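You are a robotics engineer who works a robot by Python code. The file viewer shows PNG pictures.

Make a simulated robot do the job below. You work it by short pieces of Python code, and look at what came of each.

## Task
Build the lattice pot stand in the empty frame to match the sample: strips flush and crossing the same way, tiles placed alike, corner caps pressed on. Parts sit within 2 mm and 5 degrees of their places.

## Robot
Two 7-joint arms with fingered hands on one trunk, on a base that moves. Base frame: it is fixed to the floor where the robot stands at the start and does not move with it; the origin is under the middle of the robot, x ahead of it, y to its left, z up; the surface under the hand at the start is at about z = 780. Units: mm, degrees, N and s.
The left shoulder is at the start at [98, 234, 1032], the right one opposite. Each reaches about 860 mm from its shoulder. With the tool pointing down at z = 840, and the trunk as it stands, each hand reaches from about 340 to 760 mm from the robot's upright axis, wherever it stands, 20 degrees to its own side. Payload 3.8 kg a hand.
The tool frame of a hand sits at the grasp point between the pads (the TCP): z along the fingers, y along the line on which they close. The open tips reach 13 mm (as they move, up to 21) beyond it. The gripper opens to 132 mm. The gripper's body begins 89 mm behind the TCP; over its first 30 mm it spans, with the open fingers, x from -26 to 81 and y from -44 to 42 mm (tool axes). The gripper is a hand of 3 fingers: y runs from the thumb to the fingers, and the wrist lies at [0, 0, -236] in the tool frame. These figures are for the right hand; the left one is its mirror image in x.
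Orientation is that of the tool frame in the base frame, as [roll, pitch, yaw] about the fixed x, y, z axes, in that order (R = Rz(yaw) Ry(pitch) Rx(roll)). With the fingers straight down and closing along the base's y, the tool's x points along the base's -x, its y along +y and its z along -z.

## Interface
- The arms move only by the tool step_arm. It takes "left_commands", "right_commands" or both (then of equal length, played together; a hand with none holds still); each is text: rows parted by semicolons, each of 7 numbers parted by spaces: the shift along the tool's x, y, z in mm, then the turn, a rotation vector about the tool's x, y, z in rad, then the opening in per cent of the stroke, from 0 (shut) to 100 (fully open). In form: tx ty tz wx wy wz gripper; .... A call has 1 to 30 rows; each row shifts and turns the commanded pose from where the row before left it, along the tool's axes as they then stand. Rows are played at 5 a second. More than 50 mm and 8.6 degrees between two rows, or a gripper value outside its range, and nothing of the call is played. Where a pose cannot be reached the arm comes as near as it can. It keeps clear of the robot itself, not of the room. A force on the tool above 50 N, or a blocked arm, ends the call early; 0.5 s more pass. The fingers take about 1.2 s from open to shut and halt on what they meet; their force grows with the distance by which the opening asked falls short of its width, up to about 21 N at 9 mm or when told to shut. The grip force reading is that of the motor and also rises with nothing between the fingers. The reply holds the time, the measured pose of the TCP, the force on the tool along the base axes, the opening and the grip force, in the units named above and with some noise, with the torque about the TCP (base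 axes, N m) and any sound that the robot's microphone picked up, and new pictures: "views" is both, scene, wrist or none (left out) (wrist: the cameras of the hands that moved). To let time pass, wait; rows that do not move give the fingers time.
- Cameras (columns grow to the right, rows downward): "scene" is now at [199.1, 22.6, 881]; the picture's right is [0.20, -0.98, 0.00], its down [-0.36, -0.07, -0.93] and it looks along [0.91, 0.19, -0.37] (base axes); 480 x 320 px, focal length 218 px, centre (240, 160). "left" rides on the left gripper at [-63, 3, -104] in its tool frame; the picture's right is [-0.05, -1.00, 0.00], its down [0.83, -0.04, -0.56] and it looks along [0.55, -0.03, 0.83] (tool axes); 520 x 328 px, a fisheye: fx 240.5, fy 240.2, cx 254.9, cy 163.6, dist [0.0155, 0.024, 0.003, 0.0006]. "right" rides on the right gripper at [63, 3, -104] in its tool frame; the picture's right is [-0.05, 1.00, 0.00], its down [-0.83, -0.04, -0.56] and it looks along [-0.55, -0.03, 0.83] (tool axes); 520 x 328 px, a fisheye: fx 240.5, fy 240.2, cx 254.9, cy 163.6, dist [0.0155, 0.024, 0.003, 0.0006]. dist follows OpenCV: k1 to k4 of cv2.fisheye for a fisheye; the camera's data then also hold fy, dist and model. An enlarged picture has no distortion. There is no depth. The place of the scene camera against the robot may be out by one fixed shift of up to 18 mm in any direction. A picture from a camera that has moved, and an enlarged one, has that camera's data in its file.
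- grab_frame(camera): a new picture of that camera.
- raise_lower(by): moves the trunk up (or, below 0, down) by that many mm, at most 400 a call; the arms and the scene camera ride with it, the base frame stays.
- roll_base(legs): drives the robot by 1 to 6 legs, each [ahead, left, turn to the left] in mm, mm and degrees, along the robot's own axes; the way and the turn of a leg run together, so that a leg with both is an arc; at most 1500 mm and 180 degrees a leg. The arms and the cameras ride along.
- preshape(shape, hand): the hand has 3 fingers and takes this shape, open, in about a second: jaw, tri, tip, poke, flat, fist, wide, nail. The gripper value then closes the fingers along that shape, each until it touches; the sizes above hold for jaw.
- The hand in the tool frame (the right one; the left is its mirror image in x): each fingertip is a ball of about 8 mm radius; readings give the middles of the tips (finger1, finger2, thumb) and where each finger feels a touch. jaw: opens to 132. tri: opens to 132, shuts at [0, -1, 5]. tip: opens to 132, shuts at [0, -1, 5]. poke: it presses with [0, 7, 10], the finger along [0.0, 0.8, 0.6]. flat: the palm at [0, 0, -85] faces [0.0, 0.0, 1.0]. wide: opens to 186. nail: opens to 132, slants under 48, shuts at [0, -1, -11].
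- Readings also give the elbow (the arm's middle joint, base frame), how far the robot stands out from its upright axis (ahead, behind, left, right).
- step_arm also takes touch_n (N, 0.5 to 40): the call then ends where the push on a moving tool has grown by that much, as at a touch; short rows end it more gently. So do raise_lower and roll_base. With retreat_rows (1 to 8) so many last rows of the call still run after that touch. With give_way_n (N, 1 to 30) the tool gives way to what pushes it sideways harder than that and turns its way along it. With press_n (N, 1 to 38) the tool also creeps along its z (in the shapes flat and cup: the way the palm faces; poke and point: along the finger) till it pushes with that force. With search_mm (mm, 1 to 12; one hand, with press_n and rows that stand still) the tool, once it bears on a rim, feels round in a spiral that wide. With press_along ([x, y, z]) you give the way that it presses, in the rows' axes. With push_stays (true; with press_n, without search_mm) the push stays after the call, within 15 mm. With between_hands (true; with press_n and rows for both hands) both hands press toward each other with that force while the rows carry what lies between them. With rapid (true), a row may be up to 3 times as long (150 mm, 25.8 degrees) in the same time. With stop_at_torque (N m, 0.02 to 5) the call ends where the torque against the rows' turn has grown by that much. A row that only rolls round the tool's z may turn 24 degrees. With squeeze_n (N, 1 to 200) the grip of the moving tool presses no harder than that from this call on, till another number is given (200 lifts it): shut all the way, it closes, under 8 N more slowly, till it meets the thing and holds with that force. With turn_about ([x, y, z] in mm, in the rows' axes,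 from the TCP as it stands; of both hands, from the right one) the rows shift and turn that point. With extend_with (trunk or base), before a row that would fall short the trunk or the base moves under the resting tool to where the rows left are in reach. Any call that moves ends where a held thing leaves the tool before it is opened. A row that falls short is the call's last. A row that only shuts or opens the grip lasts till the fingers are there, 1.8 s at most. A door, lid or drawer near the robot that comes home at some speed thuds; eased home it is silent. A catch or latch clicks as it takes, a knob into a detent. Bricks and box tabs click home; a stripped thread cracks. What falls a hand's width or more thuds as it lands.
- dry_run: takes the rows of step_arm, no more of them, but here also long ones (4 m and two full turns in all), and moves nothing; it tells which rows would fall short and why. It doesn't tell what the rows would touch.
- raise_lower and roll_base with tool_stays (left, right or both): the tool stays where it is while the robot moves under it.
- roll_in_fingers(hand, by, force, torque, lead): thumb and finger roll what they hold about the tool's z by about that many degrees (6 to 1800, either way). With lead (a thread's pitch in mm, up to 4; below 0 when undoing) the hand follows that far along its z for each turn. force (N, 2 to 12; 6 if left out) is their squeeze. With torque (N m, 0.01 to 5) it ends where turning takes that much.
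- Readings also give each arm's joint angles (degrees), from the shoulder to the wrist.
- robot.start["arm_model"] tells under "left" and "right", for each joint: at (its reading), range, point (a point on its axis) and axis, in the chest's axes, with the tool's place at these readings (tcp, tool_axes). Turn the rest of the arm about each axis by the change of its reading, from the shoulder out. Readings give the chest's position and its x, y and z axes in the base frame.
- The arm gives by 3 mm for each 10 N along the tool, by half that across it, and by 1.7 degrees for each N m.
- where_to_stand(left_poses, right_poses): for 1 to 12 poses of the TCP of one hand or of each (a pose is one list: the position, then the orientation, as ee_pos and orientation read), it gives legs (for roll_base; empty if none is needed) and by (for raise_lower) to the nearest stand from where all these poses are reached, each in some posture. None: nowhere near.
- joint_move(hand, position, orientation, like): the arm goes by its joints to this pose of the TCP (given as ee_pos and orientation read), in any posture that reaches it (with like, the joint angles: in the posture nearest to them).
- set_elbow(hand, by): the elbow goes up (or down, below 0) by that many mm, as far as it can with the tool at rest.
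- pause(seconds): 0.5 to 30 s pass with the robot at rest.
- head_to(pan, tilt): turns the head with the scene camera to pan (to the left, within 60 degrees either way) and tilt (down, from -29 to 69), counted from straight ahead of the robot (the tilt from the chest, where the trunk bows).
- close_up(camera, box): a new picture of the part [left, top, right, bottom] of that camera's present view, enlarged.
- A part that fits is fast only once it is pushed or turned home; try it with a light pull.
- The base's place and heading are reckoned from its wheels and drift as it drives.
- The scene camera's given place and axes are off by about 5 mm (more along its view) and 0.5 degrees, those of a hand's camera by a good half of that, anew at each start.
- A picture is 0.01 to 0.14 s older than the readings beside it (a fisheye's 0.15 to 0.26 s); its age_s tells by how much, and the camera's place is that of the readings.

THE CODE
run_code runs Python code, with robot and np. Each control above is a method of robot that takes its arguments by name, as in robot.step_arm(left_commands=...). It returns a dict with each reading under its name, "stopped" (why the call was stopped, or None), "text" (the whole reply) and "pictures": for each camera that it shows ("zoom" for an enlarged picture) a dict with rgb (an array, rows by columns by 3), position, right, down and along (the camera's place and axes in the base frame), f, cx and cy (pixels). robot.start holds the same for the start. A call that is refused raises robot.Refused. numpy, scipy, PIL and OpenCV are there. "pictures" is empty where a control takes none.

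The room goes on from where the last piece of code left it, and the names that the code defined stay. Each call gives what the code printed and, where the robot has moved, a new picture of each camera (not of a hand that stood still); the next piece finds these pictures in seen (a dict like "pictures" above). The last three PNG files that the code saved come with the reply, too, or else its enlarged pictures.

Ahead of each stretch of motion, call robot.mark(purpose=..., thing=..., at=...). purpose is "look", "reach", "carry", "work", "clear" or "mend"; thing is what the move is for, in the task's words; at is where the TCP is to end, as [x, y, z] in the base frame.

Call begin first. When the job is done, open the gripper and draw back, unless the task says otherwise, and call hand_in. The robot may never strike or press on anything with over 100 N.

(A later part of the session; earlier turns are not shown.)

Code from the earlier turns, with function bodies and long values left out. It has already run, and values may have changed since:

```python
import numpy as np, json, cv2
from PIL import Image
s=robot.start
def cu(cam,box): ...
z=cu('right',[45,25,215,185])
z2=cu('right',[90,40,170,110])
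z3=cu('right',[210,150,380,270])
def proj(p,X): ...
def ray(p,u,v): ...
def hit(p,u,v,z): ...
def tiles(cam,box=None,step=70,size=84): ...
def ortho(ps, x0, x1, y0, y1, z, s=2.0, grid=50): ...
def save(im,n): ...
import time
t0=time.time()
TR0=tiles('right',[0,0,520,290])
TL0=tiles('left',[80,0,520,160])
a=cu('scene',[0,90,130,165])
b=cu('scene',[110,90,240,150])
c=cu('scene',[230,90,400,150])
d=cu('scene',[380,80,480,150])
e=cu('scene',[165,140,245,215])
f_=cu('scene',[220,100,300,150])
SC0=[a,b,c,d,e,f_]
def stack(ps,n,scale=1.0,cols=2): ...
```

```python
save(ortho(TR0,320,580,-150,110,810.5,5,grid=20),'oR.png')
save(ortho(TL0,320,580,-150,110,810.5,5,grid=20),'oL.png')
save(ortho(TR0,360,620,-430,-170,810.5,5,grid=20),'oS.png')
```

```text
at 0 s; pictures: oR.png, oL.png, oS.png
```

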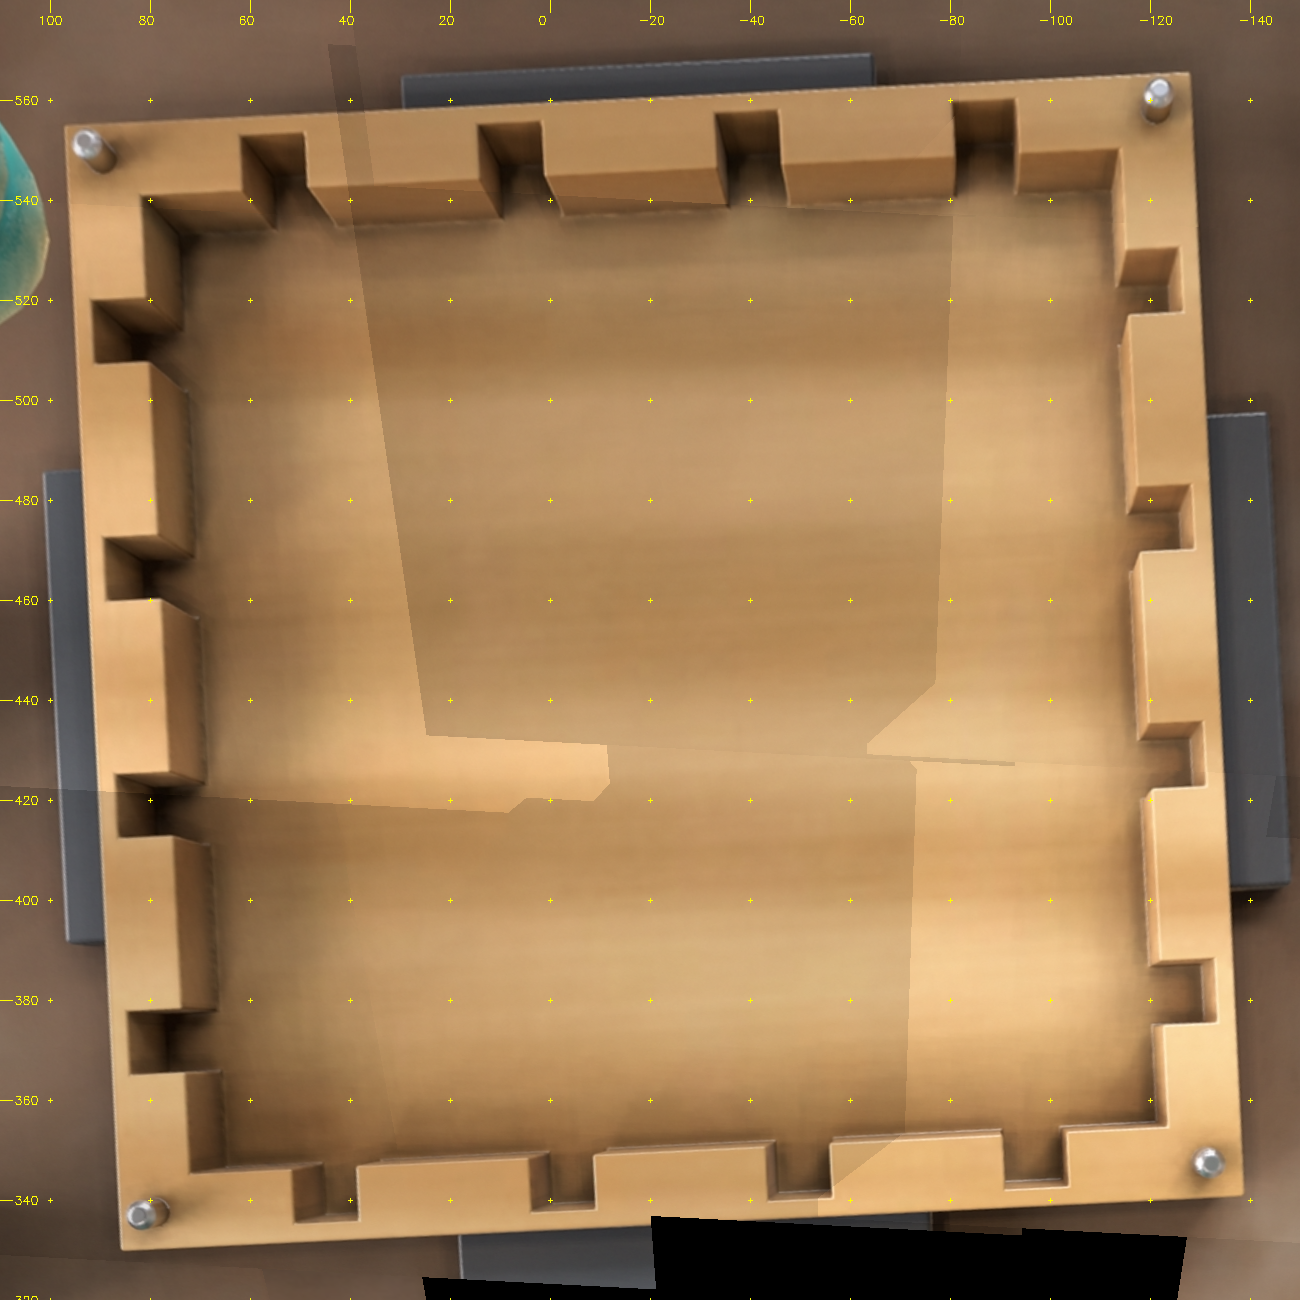

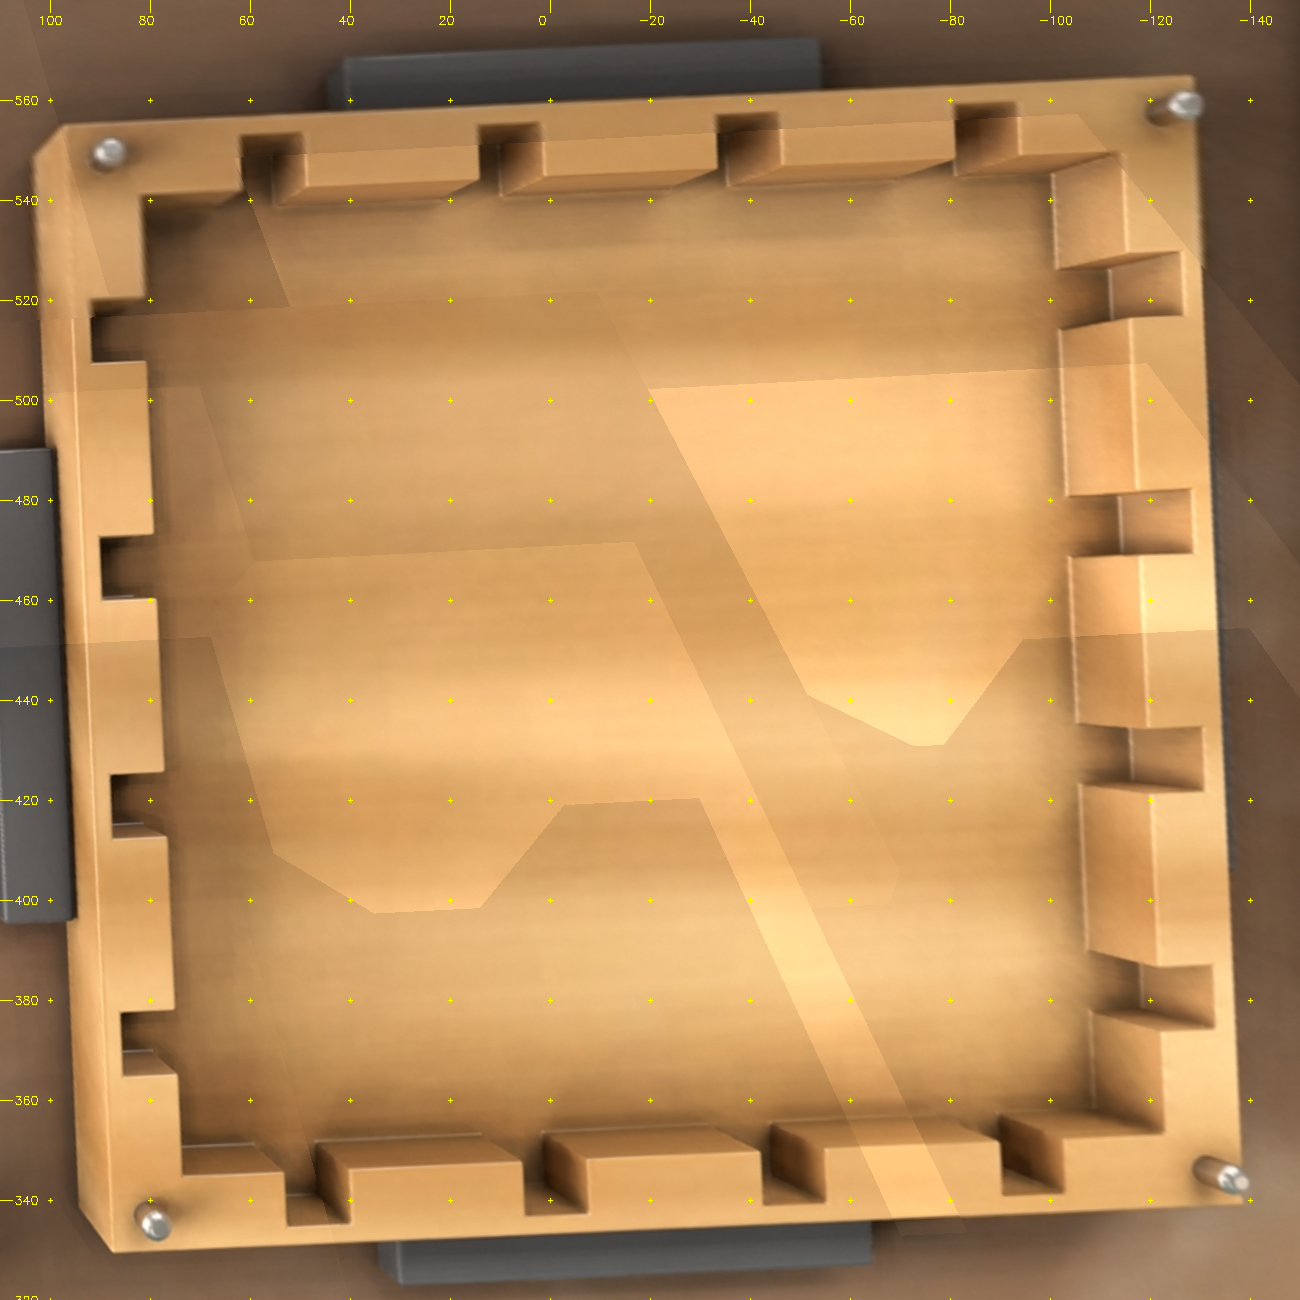

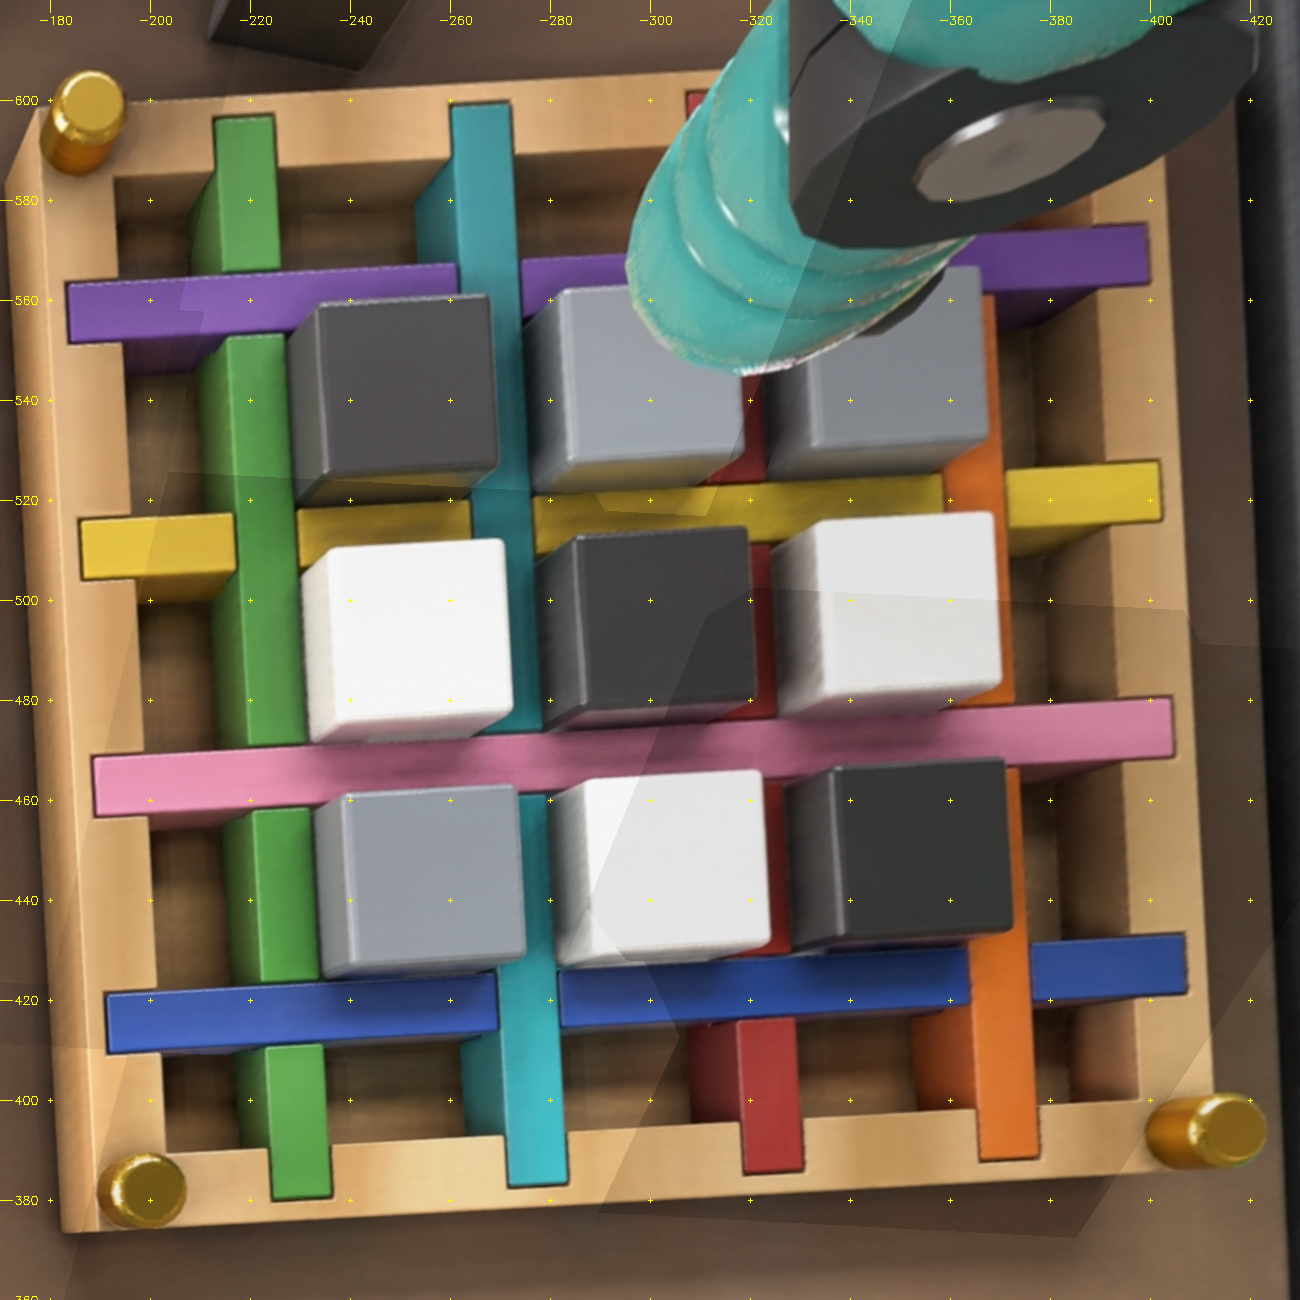

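```python
from scipy.spatial.transform import Rotation as Rot
from scipy.optimize import least_squares
from scipy.ndimage import map_coordinates, gaussian_filter1d
def Rz(a):
    a=np.radians(a); return np.array([[np.cos(a),-np.sin(a),0],[np.sin(a),np.cos(a),0],[0,0,1]])
def rv(v): return Rot.from_rotvec(np.radians(v)).as_matrix()
def corr(p,c):
    # c: dt(3, camera axes, mm), dr(3, deg)
    R=np.stack([p['right'],p['down'],p['along']],1)
    U,_,Vt=np.linalg.svd(R); R=U@Vt
    q=dict(p); q['position']=p['position']+R@c[:3]; R2=R@rv(c[3:6])
    q['right'],q['down'],q['along']=R2[:,0],R2[:,1],R2[:,2]
    return q
G=dict(A=112.5,B=97.8,C=108.6,w=6.4,p=47.5,hw=20.,Ht=29.)
def frame_model(g):
    A,B,C,w,p,hw,Ht=[g[k] for k in 'A B C w p hw Ht'.split()]
    E=[];Bx=[]
    cs=np.array([-1.5,-.5,.5,1.5])*p
    for k in range(4):
        R=Rz(90*k); e=[]; b=[]
        e+=[([A,-A,0],[A,A,0]),([A,A,0],[A,A,-Ht]),([A,-A,-Ht],[A,-50,-Ht]),([A,50,-Ht],[A,A,-Ht])]
        ys=[-B]+[v for c in cs for v in (c-w,c+w)]+[B]
        for i in range(5):
            a_,b_=ys[2*i],ys[2*i+1]
            e+=[([B,a_,0],[B,b_,0]),([B,a_,-hw],[B,b_,-hw])]
            b.append(([B,a_ if i else -A,-hw],[C,b_ if i<4 else A,0]))
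        for c in cs:
            e+=[([C,c-w,0],[C,c+w,0]),([C,c-w,-hw],[C,c+w,-hw])]
            for sg in(-1,1):
                e+=[([B,c+sg*w,0],[C,c+sg*w,0]),([B,c+sg*w,0],[B,c+sg*w,-hw])]
        b.append(([C,-A,-hw],[A,A,0]))
        E+=[(R@np.array(a_),R@np.array(b_)) for a_,b_ in e]
        for lo,hi in b:
            a_,b_=R@np.array(lo),R@np.array(hi); Bx.append((np.minimum(a_,b_),np.maximum(a_,b_)))
    Bx.append((np.array([-A,-A,-Ht]),np.array([A,A,-hw])))
    return np.array(E),np.array(Bx)
def occluded(cam,P,occ,eps=0.25):
    # occ: list of (R,t,boxes)
    o=np.zeros(len(P),bool)
    for R,t,Bx in occ:
        c=R.T@(cam-t); Q=(P-t)@R; d=Q-c; d=np.where(abs(d)<1e-9,1e-9,d)
        lo=(Bx[None,:,0]+eps-c)/d[:,None]; hi=(Bx[None,:,1]-eps-c)/d[:,None]
        tn=np.minimum(lo,hi).max(2); tf=np.maximum(lo,hi).min(2)
        o|=((tn<tf)&(tn<1)&(tf>0)).any(1)
    return o
def samples(E,step=2.0,margin=1.0):
    idx=[];ts=[]
    for i,(a,b) in enumerate(E):
        L=np.linalg.norm(b-a)
        if L<2*margin+0.2: continue
        n=max(1,int((L-2*margin)/step)+1)
        t=np.linspace(margin/L,1-margin/L,n) if n>1 else [0.5]
        idx+=[i]*len(t); ts+=list(t)
    return np.array(idx),np.array(ts)
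def pts(E,idx,ts): return E[idx,0]*(1-ts[:,None])+E[idx,1]*ts[:,None]
def fimg(p):
    if '_f' not in p: p['_f']=np.sqrt(p['rgb'].astype(np.float32)/255)*255
    return p['_f']
def measure(p,q,P,T,win_mm,minw=2.5,thr=2.0):
    # p raw picture, q corrected; P pts, T tangents. returns sel, uv_meas, normal, strength
    uv=proj(q,P); uv2=proj(q,P+T*0.2); t=uv2-uv; tn=np.linalg.norm(t,axis=1); t=t/np.maximum(tn,1e-9)[:,None]; n=np.stack([-t[:,1],t[:,0]],1)
    h,w=p['rgb'].shape[:2]; dep=(P-q['position'])@q['along']; sc=q['f']/np.maximum(dep,1)
    win=np.maximum(win_mm*sc,minw)
    ok=(dep>5)&(uv[:,0]>win+3)&(uv[:,0]<w-win-3)&(uv[:,1]>win+3)&(uv[:,1]<h-win-3)&(tn/0.2>0.12*sc)
    sel=np.where(ok)[0]
    if len(sel)==0: return sel,np.zeros((0,2)),np.zeros((0,2)),np.zeros(0),np.zeros(0)
    uv,t,n,win,sc=uv[sel],t[sel],n[sel],win[sel],sc[sel]
    W=int(np.ceil(win.max()))+3; ds=np.arange(-W,W+.01,.5); al=np.array([-2,-1,0,1,2.])
    X=uv[:,None,None,:]+ds[None,:,None,None]*n[:,None,None,:]+al[None,None,:,None]*t[:,None,None,:]
    X=(X-.5).astype(np.float32).reshape(len(sel),-1,2)
    pr=cv2.remap(fimg(p),X[...,0],X[...,1],cv2.INTER_LINEAR,borderMode=cv2.BORDER_REPLICATE).reshape(len(sel),len(ds),len(al),3).mean(2)
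    g=np.linalg.norm(gaussian_filter1d(pr,1.5,axis=1,order=1),axis=2)*2
    loc=np.zeros_like(g,bool); loc[:,1:-1]=(g[:,1:-1]>=g[:,2:])&(g[:,1:-1]>=g[:,:-2])
    sco=g*loc*(abs(ds)[None]<=win[:,None])*np.exp(-.5*(ds[None]/win[:,None])**2)
    k=sco.argmax(1); r=np.arange(len(sel)); good=(sco[r,k]>0)&(g[r,k]>thr); k=np.clip(k,1,len(ds)-2)
    a,b,c=g[r,k-1],g[r,k],g[r,k+1]; off=ds[k]+.25*(a-c)/np.minimum(a-2*b+c,-1e-6)
    m=uv+off[:,None]*n
    return sel[good],m[good],n[good],b[good],sc[good]
def draw(p,q,objs,occ,scale=2,col=(255,0,255)):
    im=cv2.resize(p['rgb'],None,fx=scale,fy=scale,interpolation=cv2.INTER_CUBIC).copy()
    for R,t,E in objs:
        idx,ts=samples(E,1.0,0.2); P=pts(E,idx,ts)@R.T+t
        P=P[~occluded(q['position'],P,occ)]; P=P[(P-q['position'])@q['along']>5]
        for u in proj(q,P)*scale:
            if 0<=u[0]<im.shape[1] and 0<=u[1]<im.shape[0]: im[int(u[1]),int(u[0])]=col; im[min(int(u[1])+1,im.shape[0]-1),int(u[0])]=col
    return im
TS0=tiles('scene',[170,100,480,240],step=65,size=80)
CAM={'right':np.zeros(6),'left':np.zeros(6),'scene':np.zeros(6)}
F=np.array([448.,-20.8,810.5,2.75])
E,Bx=frame_model(G)
stack([draw(p,p,[(Rz(F[3]),F[:3],E)],[(Rz(F[3]),F[:3],Bx)],1.7) for p in SC0[1:3]+SC0[4:]],'s1.png')
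```

```text
at 0 s; pictures: s1.png
```

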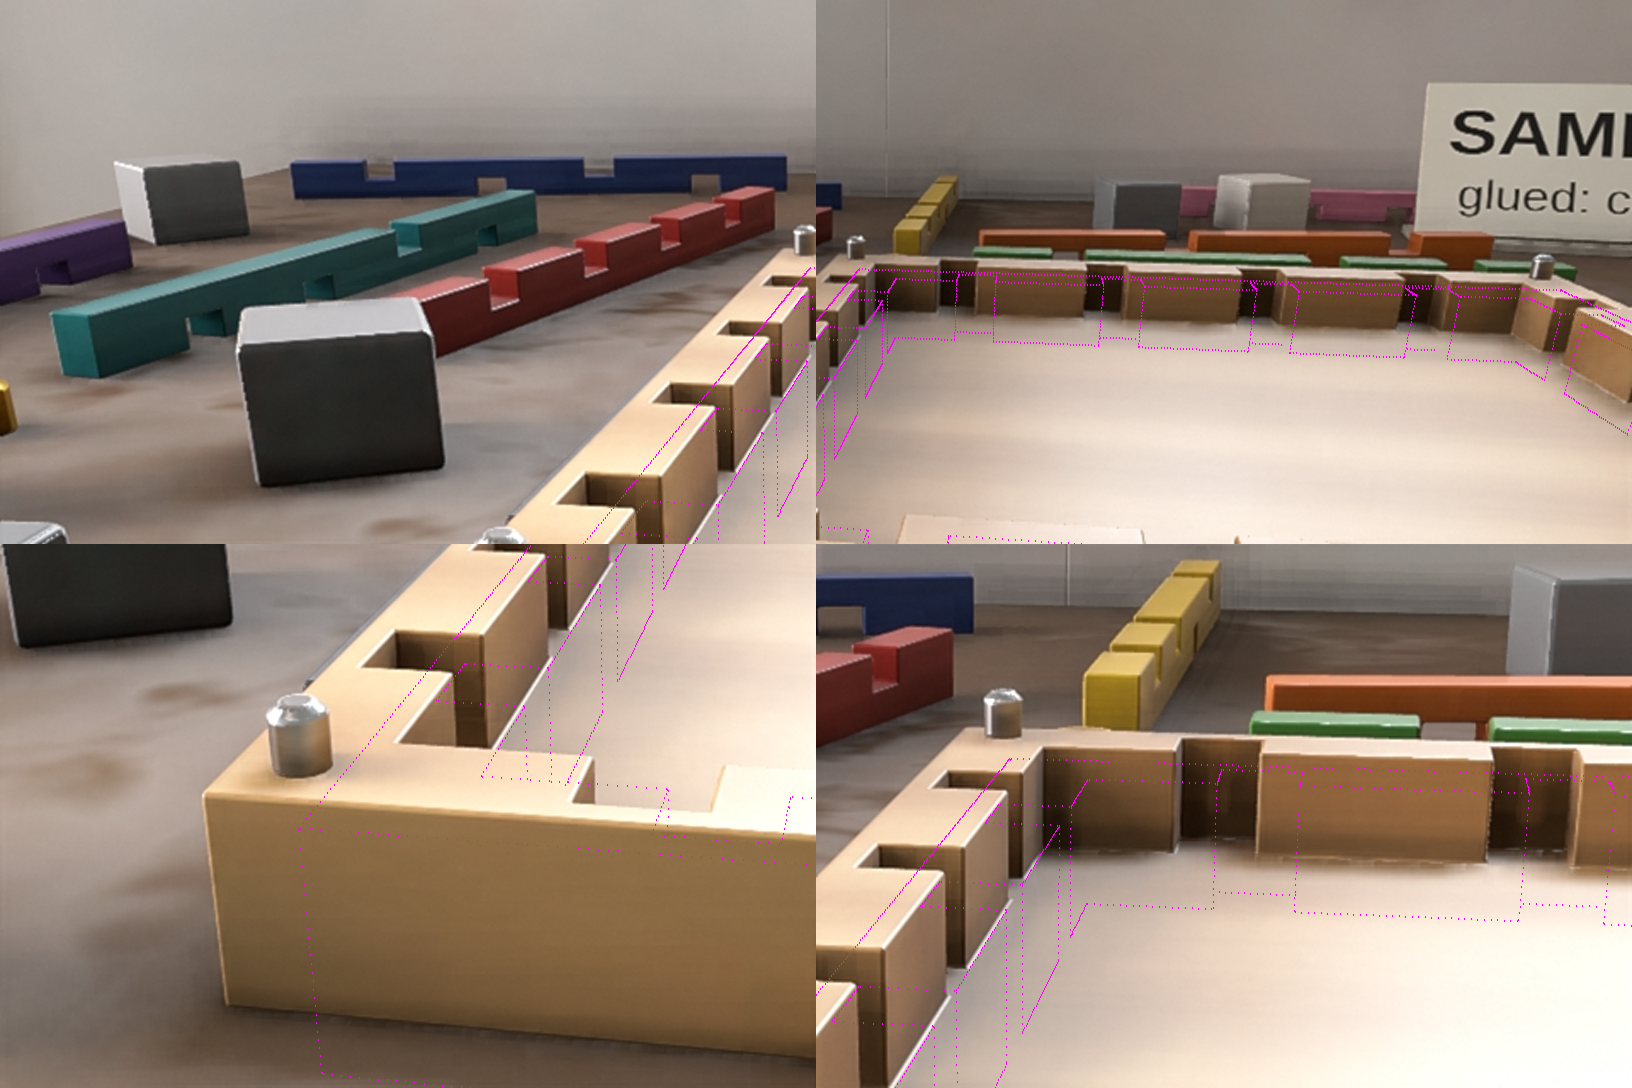

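```python
def f2w(X,F): return np.asarray(X,float)@Rz(F[3]).T+F[:3]
def r0(x):
    hw,Ht=x[6:8]; A,B,p,w=G['A'],G['B'],G['p'],G['w']
    L=[(4,[-A,A,0],(121.2,148.2)),(4,[-A,A,-Ht],(132.9,270)),(4,[-B,B,0],(233.5,117)),(5,[B,B,0],(133.5,119.4)),(5,[B,B,-hw],(133.5,178.8)),(5,[B,1.5*p+w,0],(211.8,121.8)),(5,[B,1.5*p+w,-hw],(210.6,181)),(5,[B,.5*p+w,0],(397,126.5)),(2,[B,-B,0],(412.4,166.5))]
    return np.concatenate([proj(corr(SC0[i],x[:6]),f2w(X,F))-u for i,X,u in L]+[x[3:6]/.5])
o=least_squares(r0,np.r_[np.zeros(6),18,25]); print(o.x.round(2),o.fun.round(1))
CAM['scene']=o.x[:6].copy(); G['hw'],G['Ht']=o.x[6:8]
views0=[('right',p) for p in TR0]+[('left',p) for p in TL0]+[('scene',p) for p in TS0]
keys='A B C w p hw Ht'.split()
STOPS=np.array([[[112.5,-47,-26],[125,47,-16]],[[-125,-47,-26],[-112.5,47,-16]],[[-47,112.5,-26],[47,125,-16]],[[-47,-125,-26],[47,-112.5,-16]]])
for win in (1.8,1.0,0.6,0.5):
    E,Bx=frame_model(G); idx,ts=samples(E,2.5); obs=[]
    P=f2w(pts(E,idx,ts),F); T=(E[idx,1]-E[idx,0])@Rz(F[3]).T; T/=np.linalg.norm(T,axis=1)[:,None]
    vis={}
    for c,p in views0:
        q=corr(p,CAM[c])
        if c not in vis: vis[c]=np.where(~occluded(q['position'],P,[(Rz(F[3]),F[:3],np.r_[Bx,STOPS])]))[0]
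        v=vis[c]; sel,m,n,g,sc=measure(p,q,P[v],T[v],win)
        if len(sel)>3: obs.append((c,p,v[sel],m,n,sc))
    def res(x,split=False):
        g=dict(zip(keys,x[4:11])); E,_=frame_model(g); P=f2w(pts(E,idx,ts),x[:4]); cam={'right':x[11:17],'left':x[17:23],'scene':x[23:29]}
        r=[((proj(corr(p,cam[c]),P[v])-m)*n).sum(1)/sc/0.15*0.3 for c,p,v,m,n,sc in obs]
        if split: return r
        return np.concatenate(r+[cam['right']/[3,3,3,.3,.3,.3]*.3,cam['left']/[3,3,3,.3,.3,.3]*.3,cam['scene']/[12,12,12,.5,.5,.5]*.3])
    x0=np.r_[F,[G[k] for k in keys],CAM['right'],CAM['left'],CAM['scene']]
    o=least_squares(res,x0,loss='cauchy',f_scale=0.5,max_nfev=25); x=o.x
    F=x[:4].copy(); G=dict(zip(keys,x[4:11])); CAM={'right':x[11:17].copy(),'left':x[17:23].copy(),'scene':x[23:29].copy()}
    r=res(x,True)
    print(win,F.round(2),{k:round(v,2) for k,v in G.items()},{k:v.round(2).tolist() for k,v in CAM.items()},{c:round(np.median(abs(np.concatenate([a for a,b in zip(r,obs) if b[0]==c])))*.5,3) for c in CAM})
E,Bx=frame_model(G)
stack([draw(p,corr(p,CAM['scene']),[(Rz(F[3]),F[:3],E)],[(Rz(F[3]),F[:3],Bx)],1.7) for p in SC0[1:3]+SC0[4:]],'s1.png')
```

```text
[ 9.3   2.82  4.19 -0.23 -0.37 -0.12 15.84 23.52] [-1.3 -0.6  1.5 -0.2  0.2  0.7  0.8 -0.2  0.6 -0.3 -1.  -0.3 -1.3  0.3
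 -0.2  0.7  1.2 -0.  -0.5 -0.7 -0.2]
1.8 [447.83 -20.81 808.49   2.62] {'A': np.float64(113.5), 'B': np.float64(98.65), 'C': np.float64(109.64), 'w': np.float64(6.41), 'p': np.float64(47.8), 'hw': np.float64(15.88), 'Ht': np.float64(23.39)} {'right': [0.16, 0.5, -0.64, 0.13, -0.14, 0.11], 'left': [-0.18, 0.04, 0.48, 0.08, 0.02, -0.14], 'scene': [6.73, 5.91, 5.7, 0.03, -0.02, -0.01]} {'right': np.float64(0.09), 'left': np.float64(0.147), 'scene': np.float64(0.12)}
1.0 [447.78 -20.74 808.89   2.62] {'A': np.float64(113.37), 'B': np.float64(98.53), 'C': np.float64(109.51), 'w': np.float64(6.41), 'p': np.float64(47.74), 'hw': np.float64(15.77), 'Ht': np.float64(23.11)} {'right': [0.32, 0.53, -0.65, 0.13, -0.14, 0.1], 'left': [-0.02, 0.14, 0.58, 0.09, 0.04, -0.14], 'scene': [6.5, 5.56, 6.64, 0.05, 0.02, -0.05]} {'right': np.float64(0.086), 'left': np.float64(0.118), 'scene': np.float64(0.116)}
0.6 [447.83 -20.75 808.86   2.62] {'A': np.float64(113.39), 'B': np.float64(98.54), 'C': np.float64(109.52), 'w': np.float64(6.42), 'p': np.float64(47.74), 'hw': np.float64(15.75), 'Ht': np.float64(23.09)} {'right': [0.33, 0.57, -0.64, 0.13, -0.14, 0.1], 'left': [-0.01, 0.13, 0.56, 0.1, 0.04, -0.15], 'scene': [6.43, 5.6, 6.76, 0.06, 0.04, -0.05]} {'right': np.float64(0.087), 'left': np.float64(0.115), 'scene': np.float64(0.11)}
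0.5 [447.81 -20.74 808.86   2.62] {'A': np.float64(113.39), 'B': np.float64(98.54), 'C': np.float64(109.52), 'w': np.float64(6.42), 'p': np.float64(47.74), 'hw': np.float64(15.75), 'Ht': np.float64(23.09)} {'right': [0.33, 0.55, -0.65, 0.13, -0.14, 0.1], 'left': [-0.02, 0.15, 0.58, 0.1, 0.04, -0.15], 'scene': [6.4, 5.63, 6.76, 0.06, 0.04, -0.05]} {'right': np.float64(0.086), 'left': np.float64(0.115), 'scene': np.float64(0.109)}
at 0 s; pictures: s1.png
```

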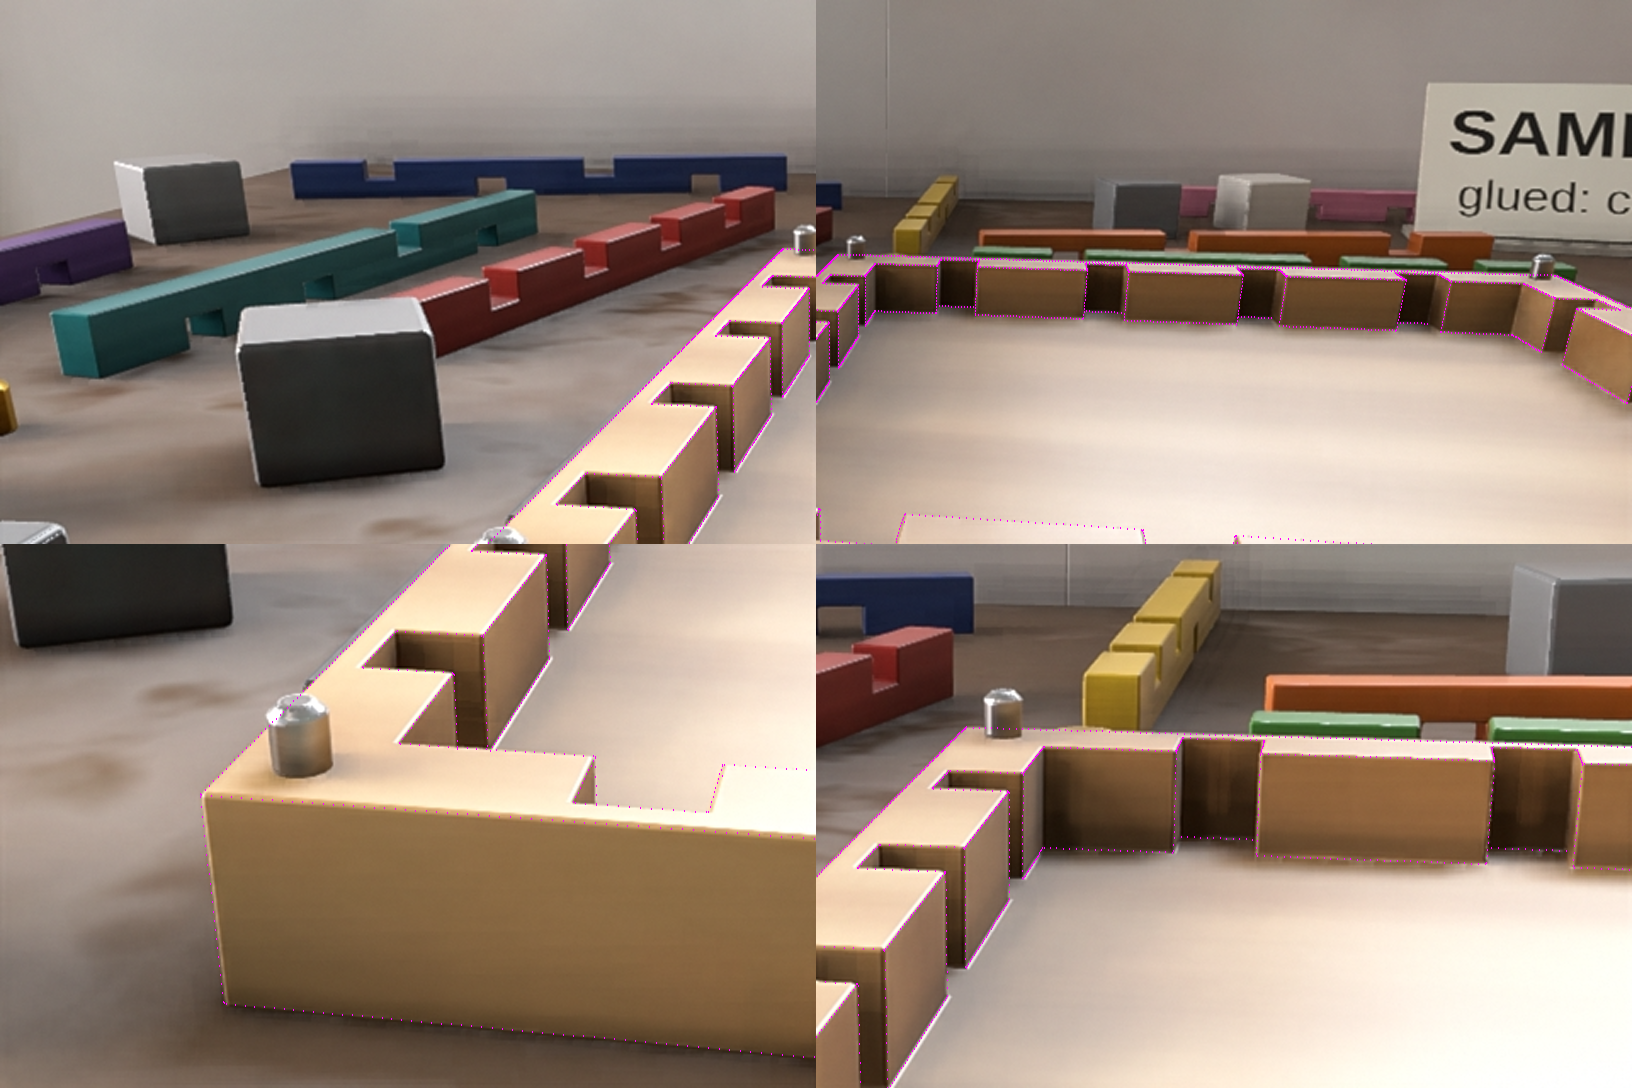

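```python
ZT=F[2]-G['Ht']
SG=dict(L=109.1,w=6.0,h=15.75,nw=6.4,p=G['p'])
# pattern: notches from -u to +u ; 1 = notch on top, 0 = notch below. Strip origin: middle of top face
def strip_model(pat,g):
    L,w,h,nw,p=[g[k] for k in 'L w h nw p'.split()]
    cs=np.array([-1.5,-.5,.5,1.5])*p
    top=[(-L,0)];bot=[(-L,-h)]
    for c,t in zip(cs,pat):
        if t: top+=[(c-nw,0),(c-nw,-h/2),(c+nw,-h/2),(c+nw,0)]
        else: bot+=[(c-nw,-h),(c-nw,-h/2),(c+nw,-h/2),(c+nw,-h)]
    poly=top+[(L,0),(L,-h)]+bot[::-1]; E=[]
    for i,a in enumerate(poly):
        b=poly[(i+1)%len(poly)]
        E+=[([a[0],w,a[1]],[b[0],w,b[1]]),([a[0],-w,a[1]],[b[0],-w,b[1]]),([a[0],-w,a[1]],[a[0],w,a[1]])]
    xs=[-L]+[v for c in cs for v in(c-nw,c+nw)]+[L]
    Bx=[([xs[2*i],-w,-h],[xs[2*i+1],w,0]) for i in range(5)]
    Bx+=[([c-nw-1,-w,-h if t else -h/2],[c+nw+1,w,-h/2 if t else 0]) for c,t in zip(cs,pat)]
    return np.array(E,float),np.array(Bx,float)
TG=dict(a=17.,h=26.)
def box_model(a,h,r=0.3):
    E=[]
    for k in range(4):
        R=Rz(90*k); b=a-r
        E+=[(R@[b,-a+2,-r],R@[b,a-2,-r]),(R@[b,-a+2,-h+r],R@[b,a-2,-h+r]),(R@[b,b,-1.5],R@[b,b,-h+1.5])]
    return np.array(E),np.array([[[-a+r,-a+r,-h+r],[a-r,a-r,-r]]])
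# target patterns in the frame's axes: along u (near->far) or along v (right->left)
PAT=dict(red=(1,1,1,1),green=(1,1,0,1),teal=(0,1,0,0),orange=(0,1,0,1),purple=(0,0,1,0),yellow=(1,0,1,1),pink=(0,0,0,0),blue=(1,0,1,0))
TGT=dict(green=(0,1.5,0),teal=(0,.5,0),red=(0,-.5,0),orange=(0,-1.5,0),purple=(1.5,0,90),yellow=(.5,0,90),pink=(-.5,0,90),blue=(-1.5,0,90))
allv=views0+[('scene',p) for p in SC0[:4]]
def cps(c): return [corr(p,CAM[c]) for cc,p in allv if cc==c]
save(ortho(cps('right'),360,900,-440,400,ZT+15.75,2,grid=50),'oR.png')
sc_=cps('scene')
b=corr(SC0[1],CAM['scene'])
for n,u in dict(blueL=(1108,163),blueR=(1601,157),tealN=(886,315),tealF=(1338,191),redF=(1576,187)).items(): print(n,hit(b,(u[0]-816)/1.7,u[1]/1.7,ZT+15.75).round(1))
print(ZT)
```

```text
blueL [752.3 358.7 801.5]
blueR [818.2 156.4 801.5]
tealN [477.8 249.8 801.5]
tealF [692.4 228.3 801.5]
redF [721.3 144.3 801.5]
785.7686942702397
at 0 s; pictures: oR.png
```

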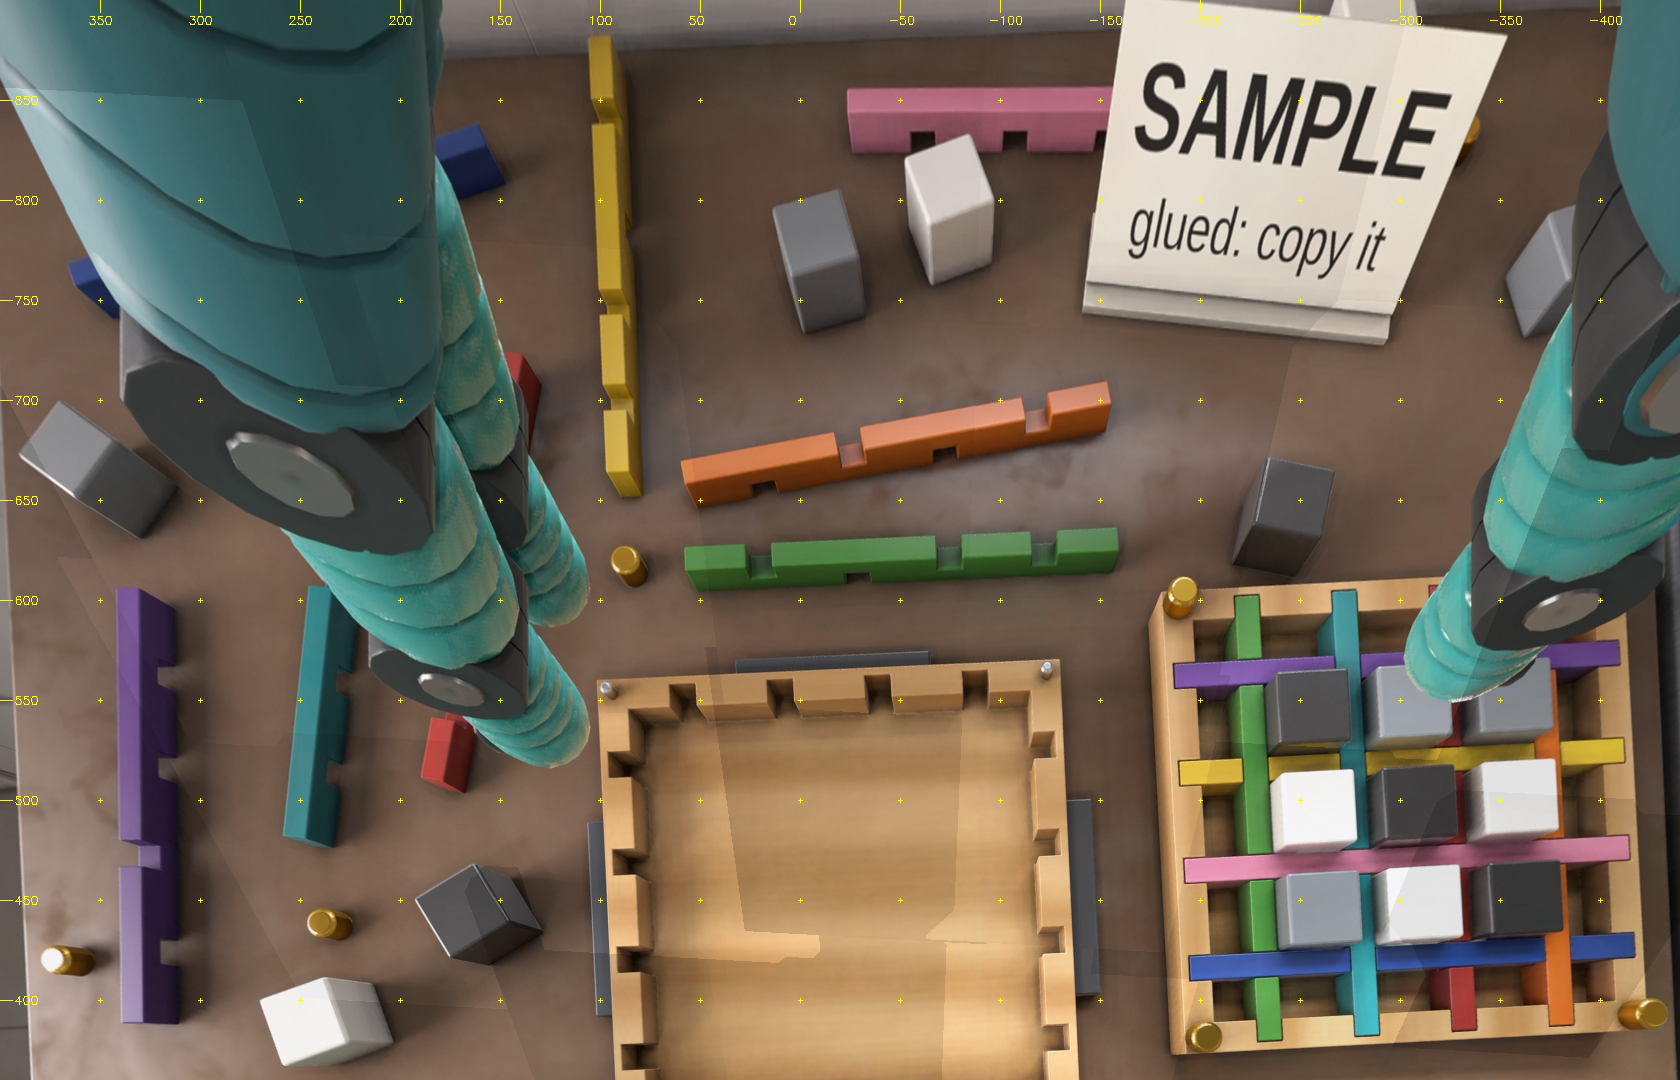

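```python
def fit_obj(model,pose,views,free,wins=(3,1.5,0.8,0.5),occ=(),step=2.0,prior=None,ret=False):
    # pose: (R,t). views: list of (raw,corrected). free: indices of [dx,dy,dz,rx,ry,rz] (object axes)
    E,Bx=model; R,t=pose; idx,ts=samples(E,step); P0=pts(E,idx,ts); T0=E[idx,1]-E[idx,0]; T0/=np.linalg.norm(T0,axis=1)[:,None]
    free=list(free)
    for win in wins:
        P=P0@R.T+t; T=T0@R.T; obs=[]; vis={}
        for p,q in views:
            k=tuple(q['position'].round(2))
            if k not in vis: vis[k]=np.where(~occluded(q['position'],P,[(R,t,Bx)]+list(occ)))[0]
            v=vis[k]
            if len(v)==0: continue
            sel,m,n,g,sc=measure(p,q,P[v],T[v],win)
            if len(sel)>2: obs.append((q,v[sel],m,n,sc))
        if not obs: return (R,t),None
        def upd(x):
            d=np.zeros(6); d[free]=x; return R@rv(d[3:]),t+R@d[:3]
        def res(x):
            R2,t2=upd(x); P=P0@R2.T+t2
            r=[((proj(q,P[v])-m)*n).sum(1)/sc for q,v,m,n,sc in obs]
            return np.concatenate(r+[x*0.01 if prior is None else x/np.array(prior)[free]*0.15])
        o=least_squares(res,np.zeros(len(free)),loss='cauchy',f_scale=max(0.15,win/4),max_nfev=30)
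        R,t=upd(o.x)
    r=o.fun[:-len(free)]
    return (R,t),dict(n=len(r),med=round(float(np.median(abs(r))),3),inl=round(float((abs(r)<.3).mean()),2))
def yaw(R): return np.degrees(np.arctan2(R[1,0],R[0,0]))
V0=[(p,corr(p,CAM[c])) for c,p in allv]
FOCC=(Rz(F[3]),F[:3],frame_model(G)[1])
ends=dict(green=((629.5,-159),(620.5,57)),orange=((664,58),(703,-154)),yellow=((882,100),(665,92)),purple=((606,336),(389,334)),teal=((697,228),(481,253)),red=((510,184),(723,145)),blue=((764,363),(832,157)),pink=((850,-242),(850,-24)))
OBJ={}
for n,(a,b) in ends.items():
    a,b=np.array(a,float),np.array(b,float); d=b-a
    pose=(Rz(np.degrees(np.arctan2(d[1],d[0]))),np.r_[(a+b)/2,ZT+SG['h']])
    OBJ[n],st=fit_obj(strip_model(PAT[n],SG),pose,V0,[0,1,5],occ=[FOCC])
    print(n,OBJ[n][1].round(1),round(yaw(OBJ[n][0]),2),st)
objs=[(R,t,strip_model(PAT[n],SG)[0]) for n,(R,t) in OBJ.items()]; occ=[(R,t,strip_model(PAT[n],SG)[1]) for n,(R,t) in OBJ.items()]+[FOCC]
stack([draw(p,corr(p,CAM['scene']),objs,occ,1.7) for p in SC0[:3]]+[draw(z3,corr(z3,CAM['right']),objs,occ,1.5)],'s1.png')

AM=s['arm_model']
def fk(hand,q,chest=None):
    m=AM[hand]; R=np.eye(3); t=np.zeros(3); Js=[]
    for i in range(7):
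        ax=np.array(m['axis'][i]); ax=ax/np.linalg.norm(ax); pt=np.array(m['point'][i])
        Js.append((R@pt+t,R@ax))
        Ri=Rot.from_rotvec(ax*np.radians(q[i]-m['at'][i])).as_matrix()
        t=R@(pt-Ri@pt)+t; R=R@Ri
    Rc,tc=chest if chest is not None else CH
    Rt=Rc@R@np.array(m['tool_axes']).T; pt=Rc@(R@np.array(m['tcp'])+t)+tc
    return Rt,pt,[(Rc@a+tc,Rc@b) for a,b in Js]
CH=(np.array(s['chest axes']).T,np.array(s['chest position']))
for h in('left','right'):
    R,t,J=fk(h,AM[h]['at']); print(h,R.round(3),t.round(1),[a.round(0).tolist() for a,b in J])
```

```text
green [625.7 -50.4 801.5] 92.63 {'n': 2272, 'med': 0.418, 'inl': 0.35}
orange [684.2 -48.  801.5] -79.35 {'n': 2048, 'med': 0.529, 'inl': 0.27}
yellow [773.   95.9 801.5] -177.61 {'n': 2071, 'med': 0.292, 'inl': 0.51}
purple [497.5 335.4 801.5] -179.43 {'n': 2216, 'med': 0.206, 'inl': 0.58}
teal [589.9 241.4 801.5] 173.77 {'n': 1391, 'med': 0.378, 'inl': 0.45}
red [615.6 164.4 801.5] -10.53 {'n': 1702, 'med': 0.424, 'inl': 0.41}
blue [797.7 261.8 801.5] -71.05 {'n': 1318, 'med': 0.695, 'inl': 0.23}
pink [ 850.3 -132.4  801.5] 90.31 {'n': 1455, 'med': 0.541, 'inl': 0.35}
left [[-1. -0. -0.]
 [-0.  1. -0.]
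 [ 0. -0. -1.]] [ 400.4  183.8 1026.7] [[69.0, 174.0, 1015.0], [99.0, 234.0, 1033.0], [165.0, 302.0, 1055.0], [333.0, 439.0, 1123.0], [371.0, 365.0, 1177.0], [400.0, 184.0, 1263.0], [400.0, 184.0, 1208.0]]
right [[-1.     0.002  0.   ]
 [ 0.002  1.     0.   ]
 [-0.     0.    -1.   ]] [ 432.   -86.9 1035.3] [[69.0, -173.0, 1015.0], [99.0, -232.0, 1035.0], [182.0, -275.0, 1060.0], [385.0, -348.0, 1134.0], [418.0, -270.0, 1185.0], [432.0, -87.0, 1272.0], [432.0, -87.0, 1217.0]]
at 0 s; pictures: s1.png
```

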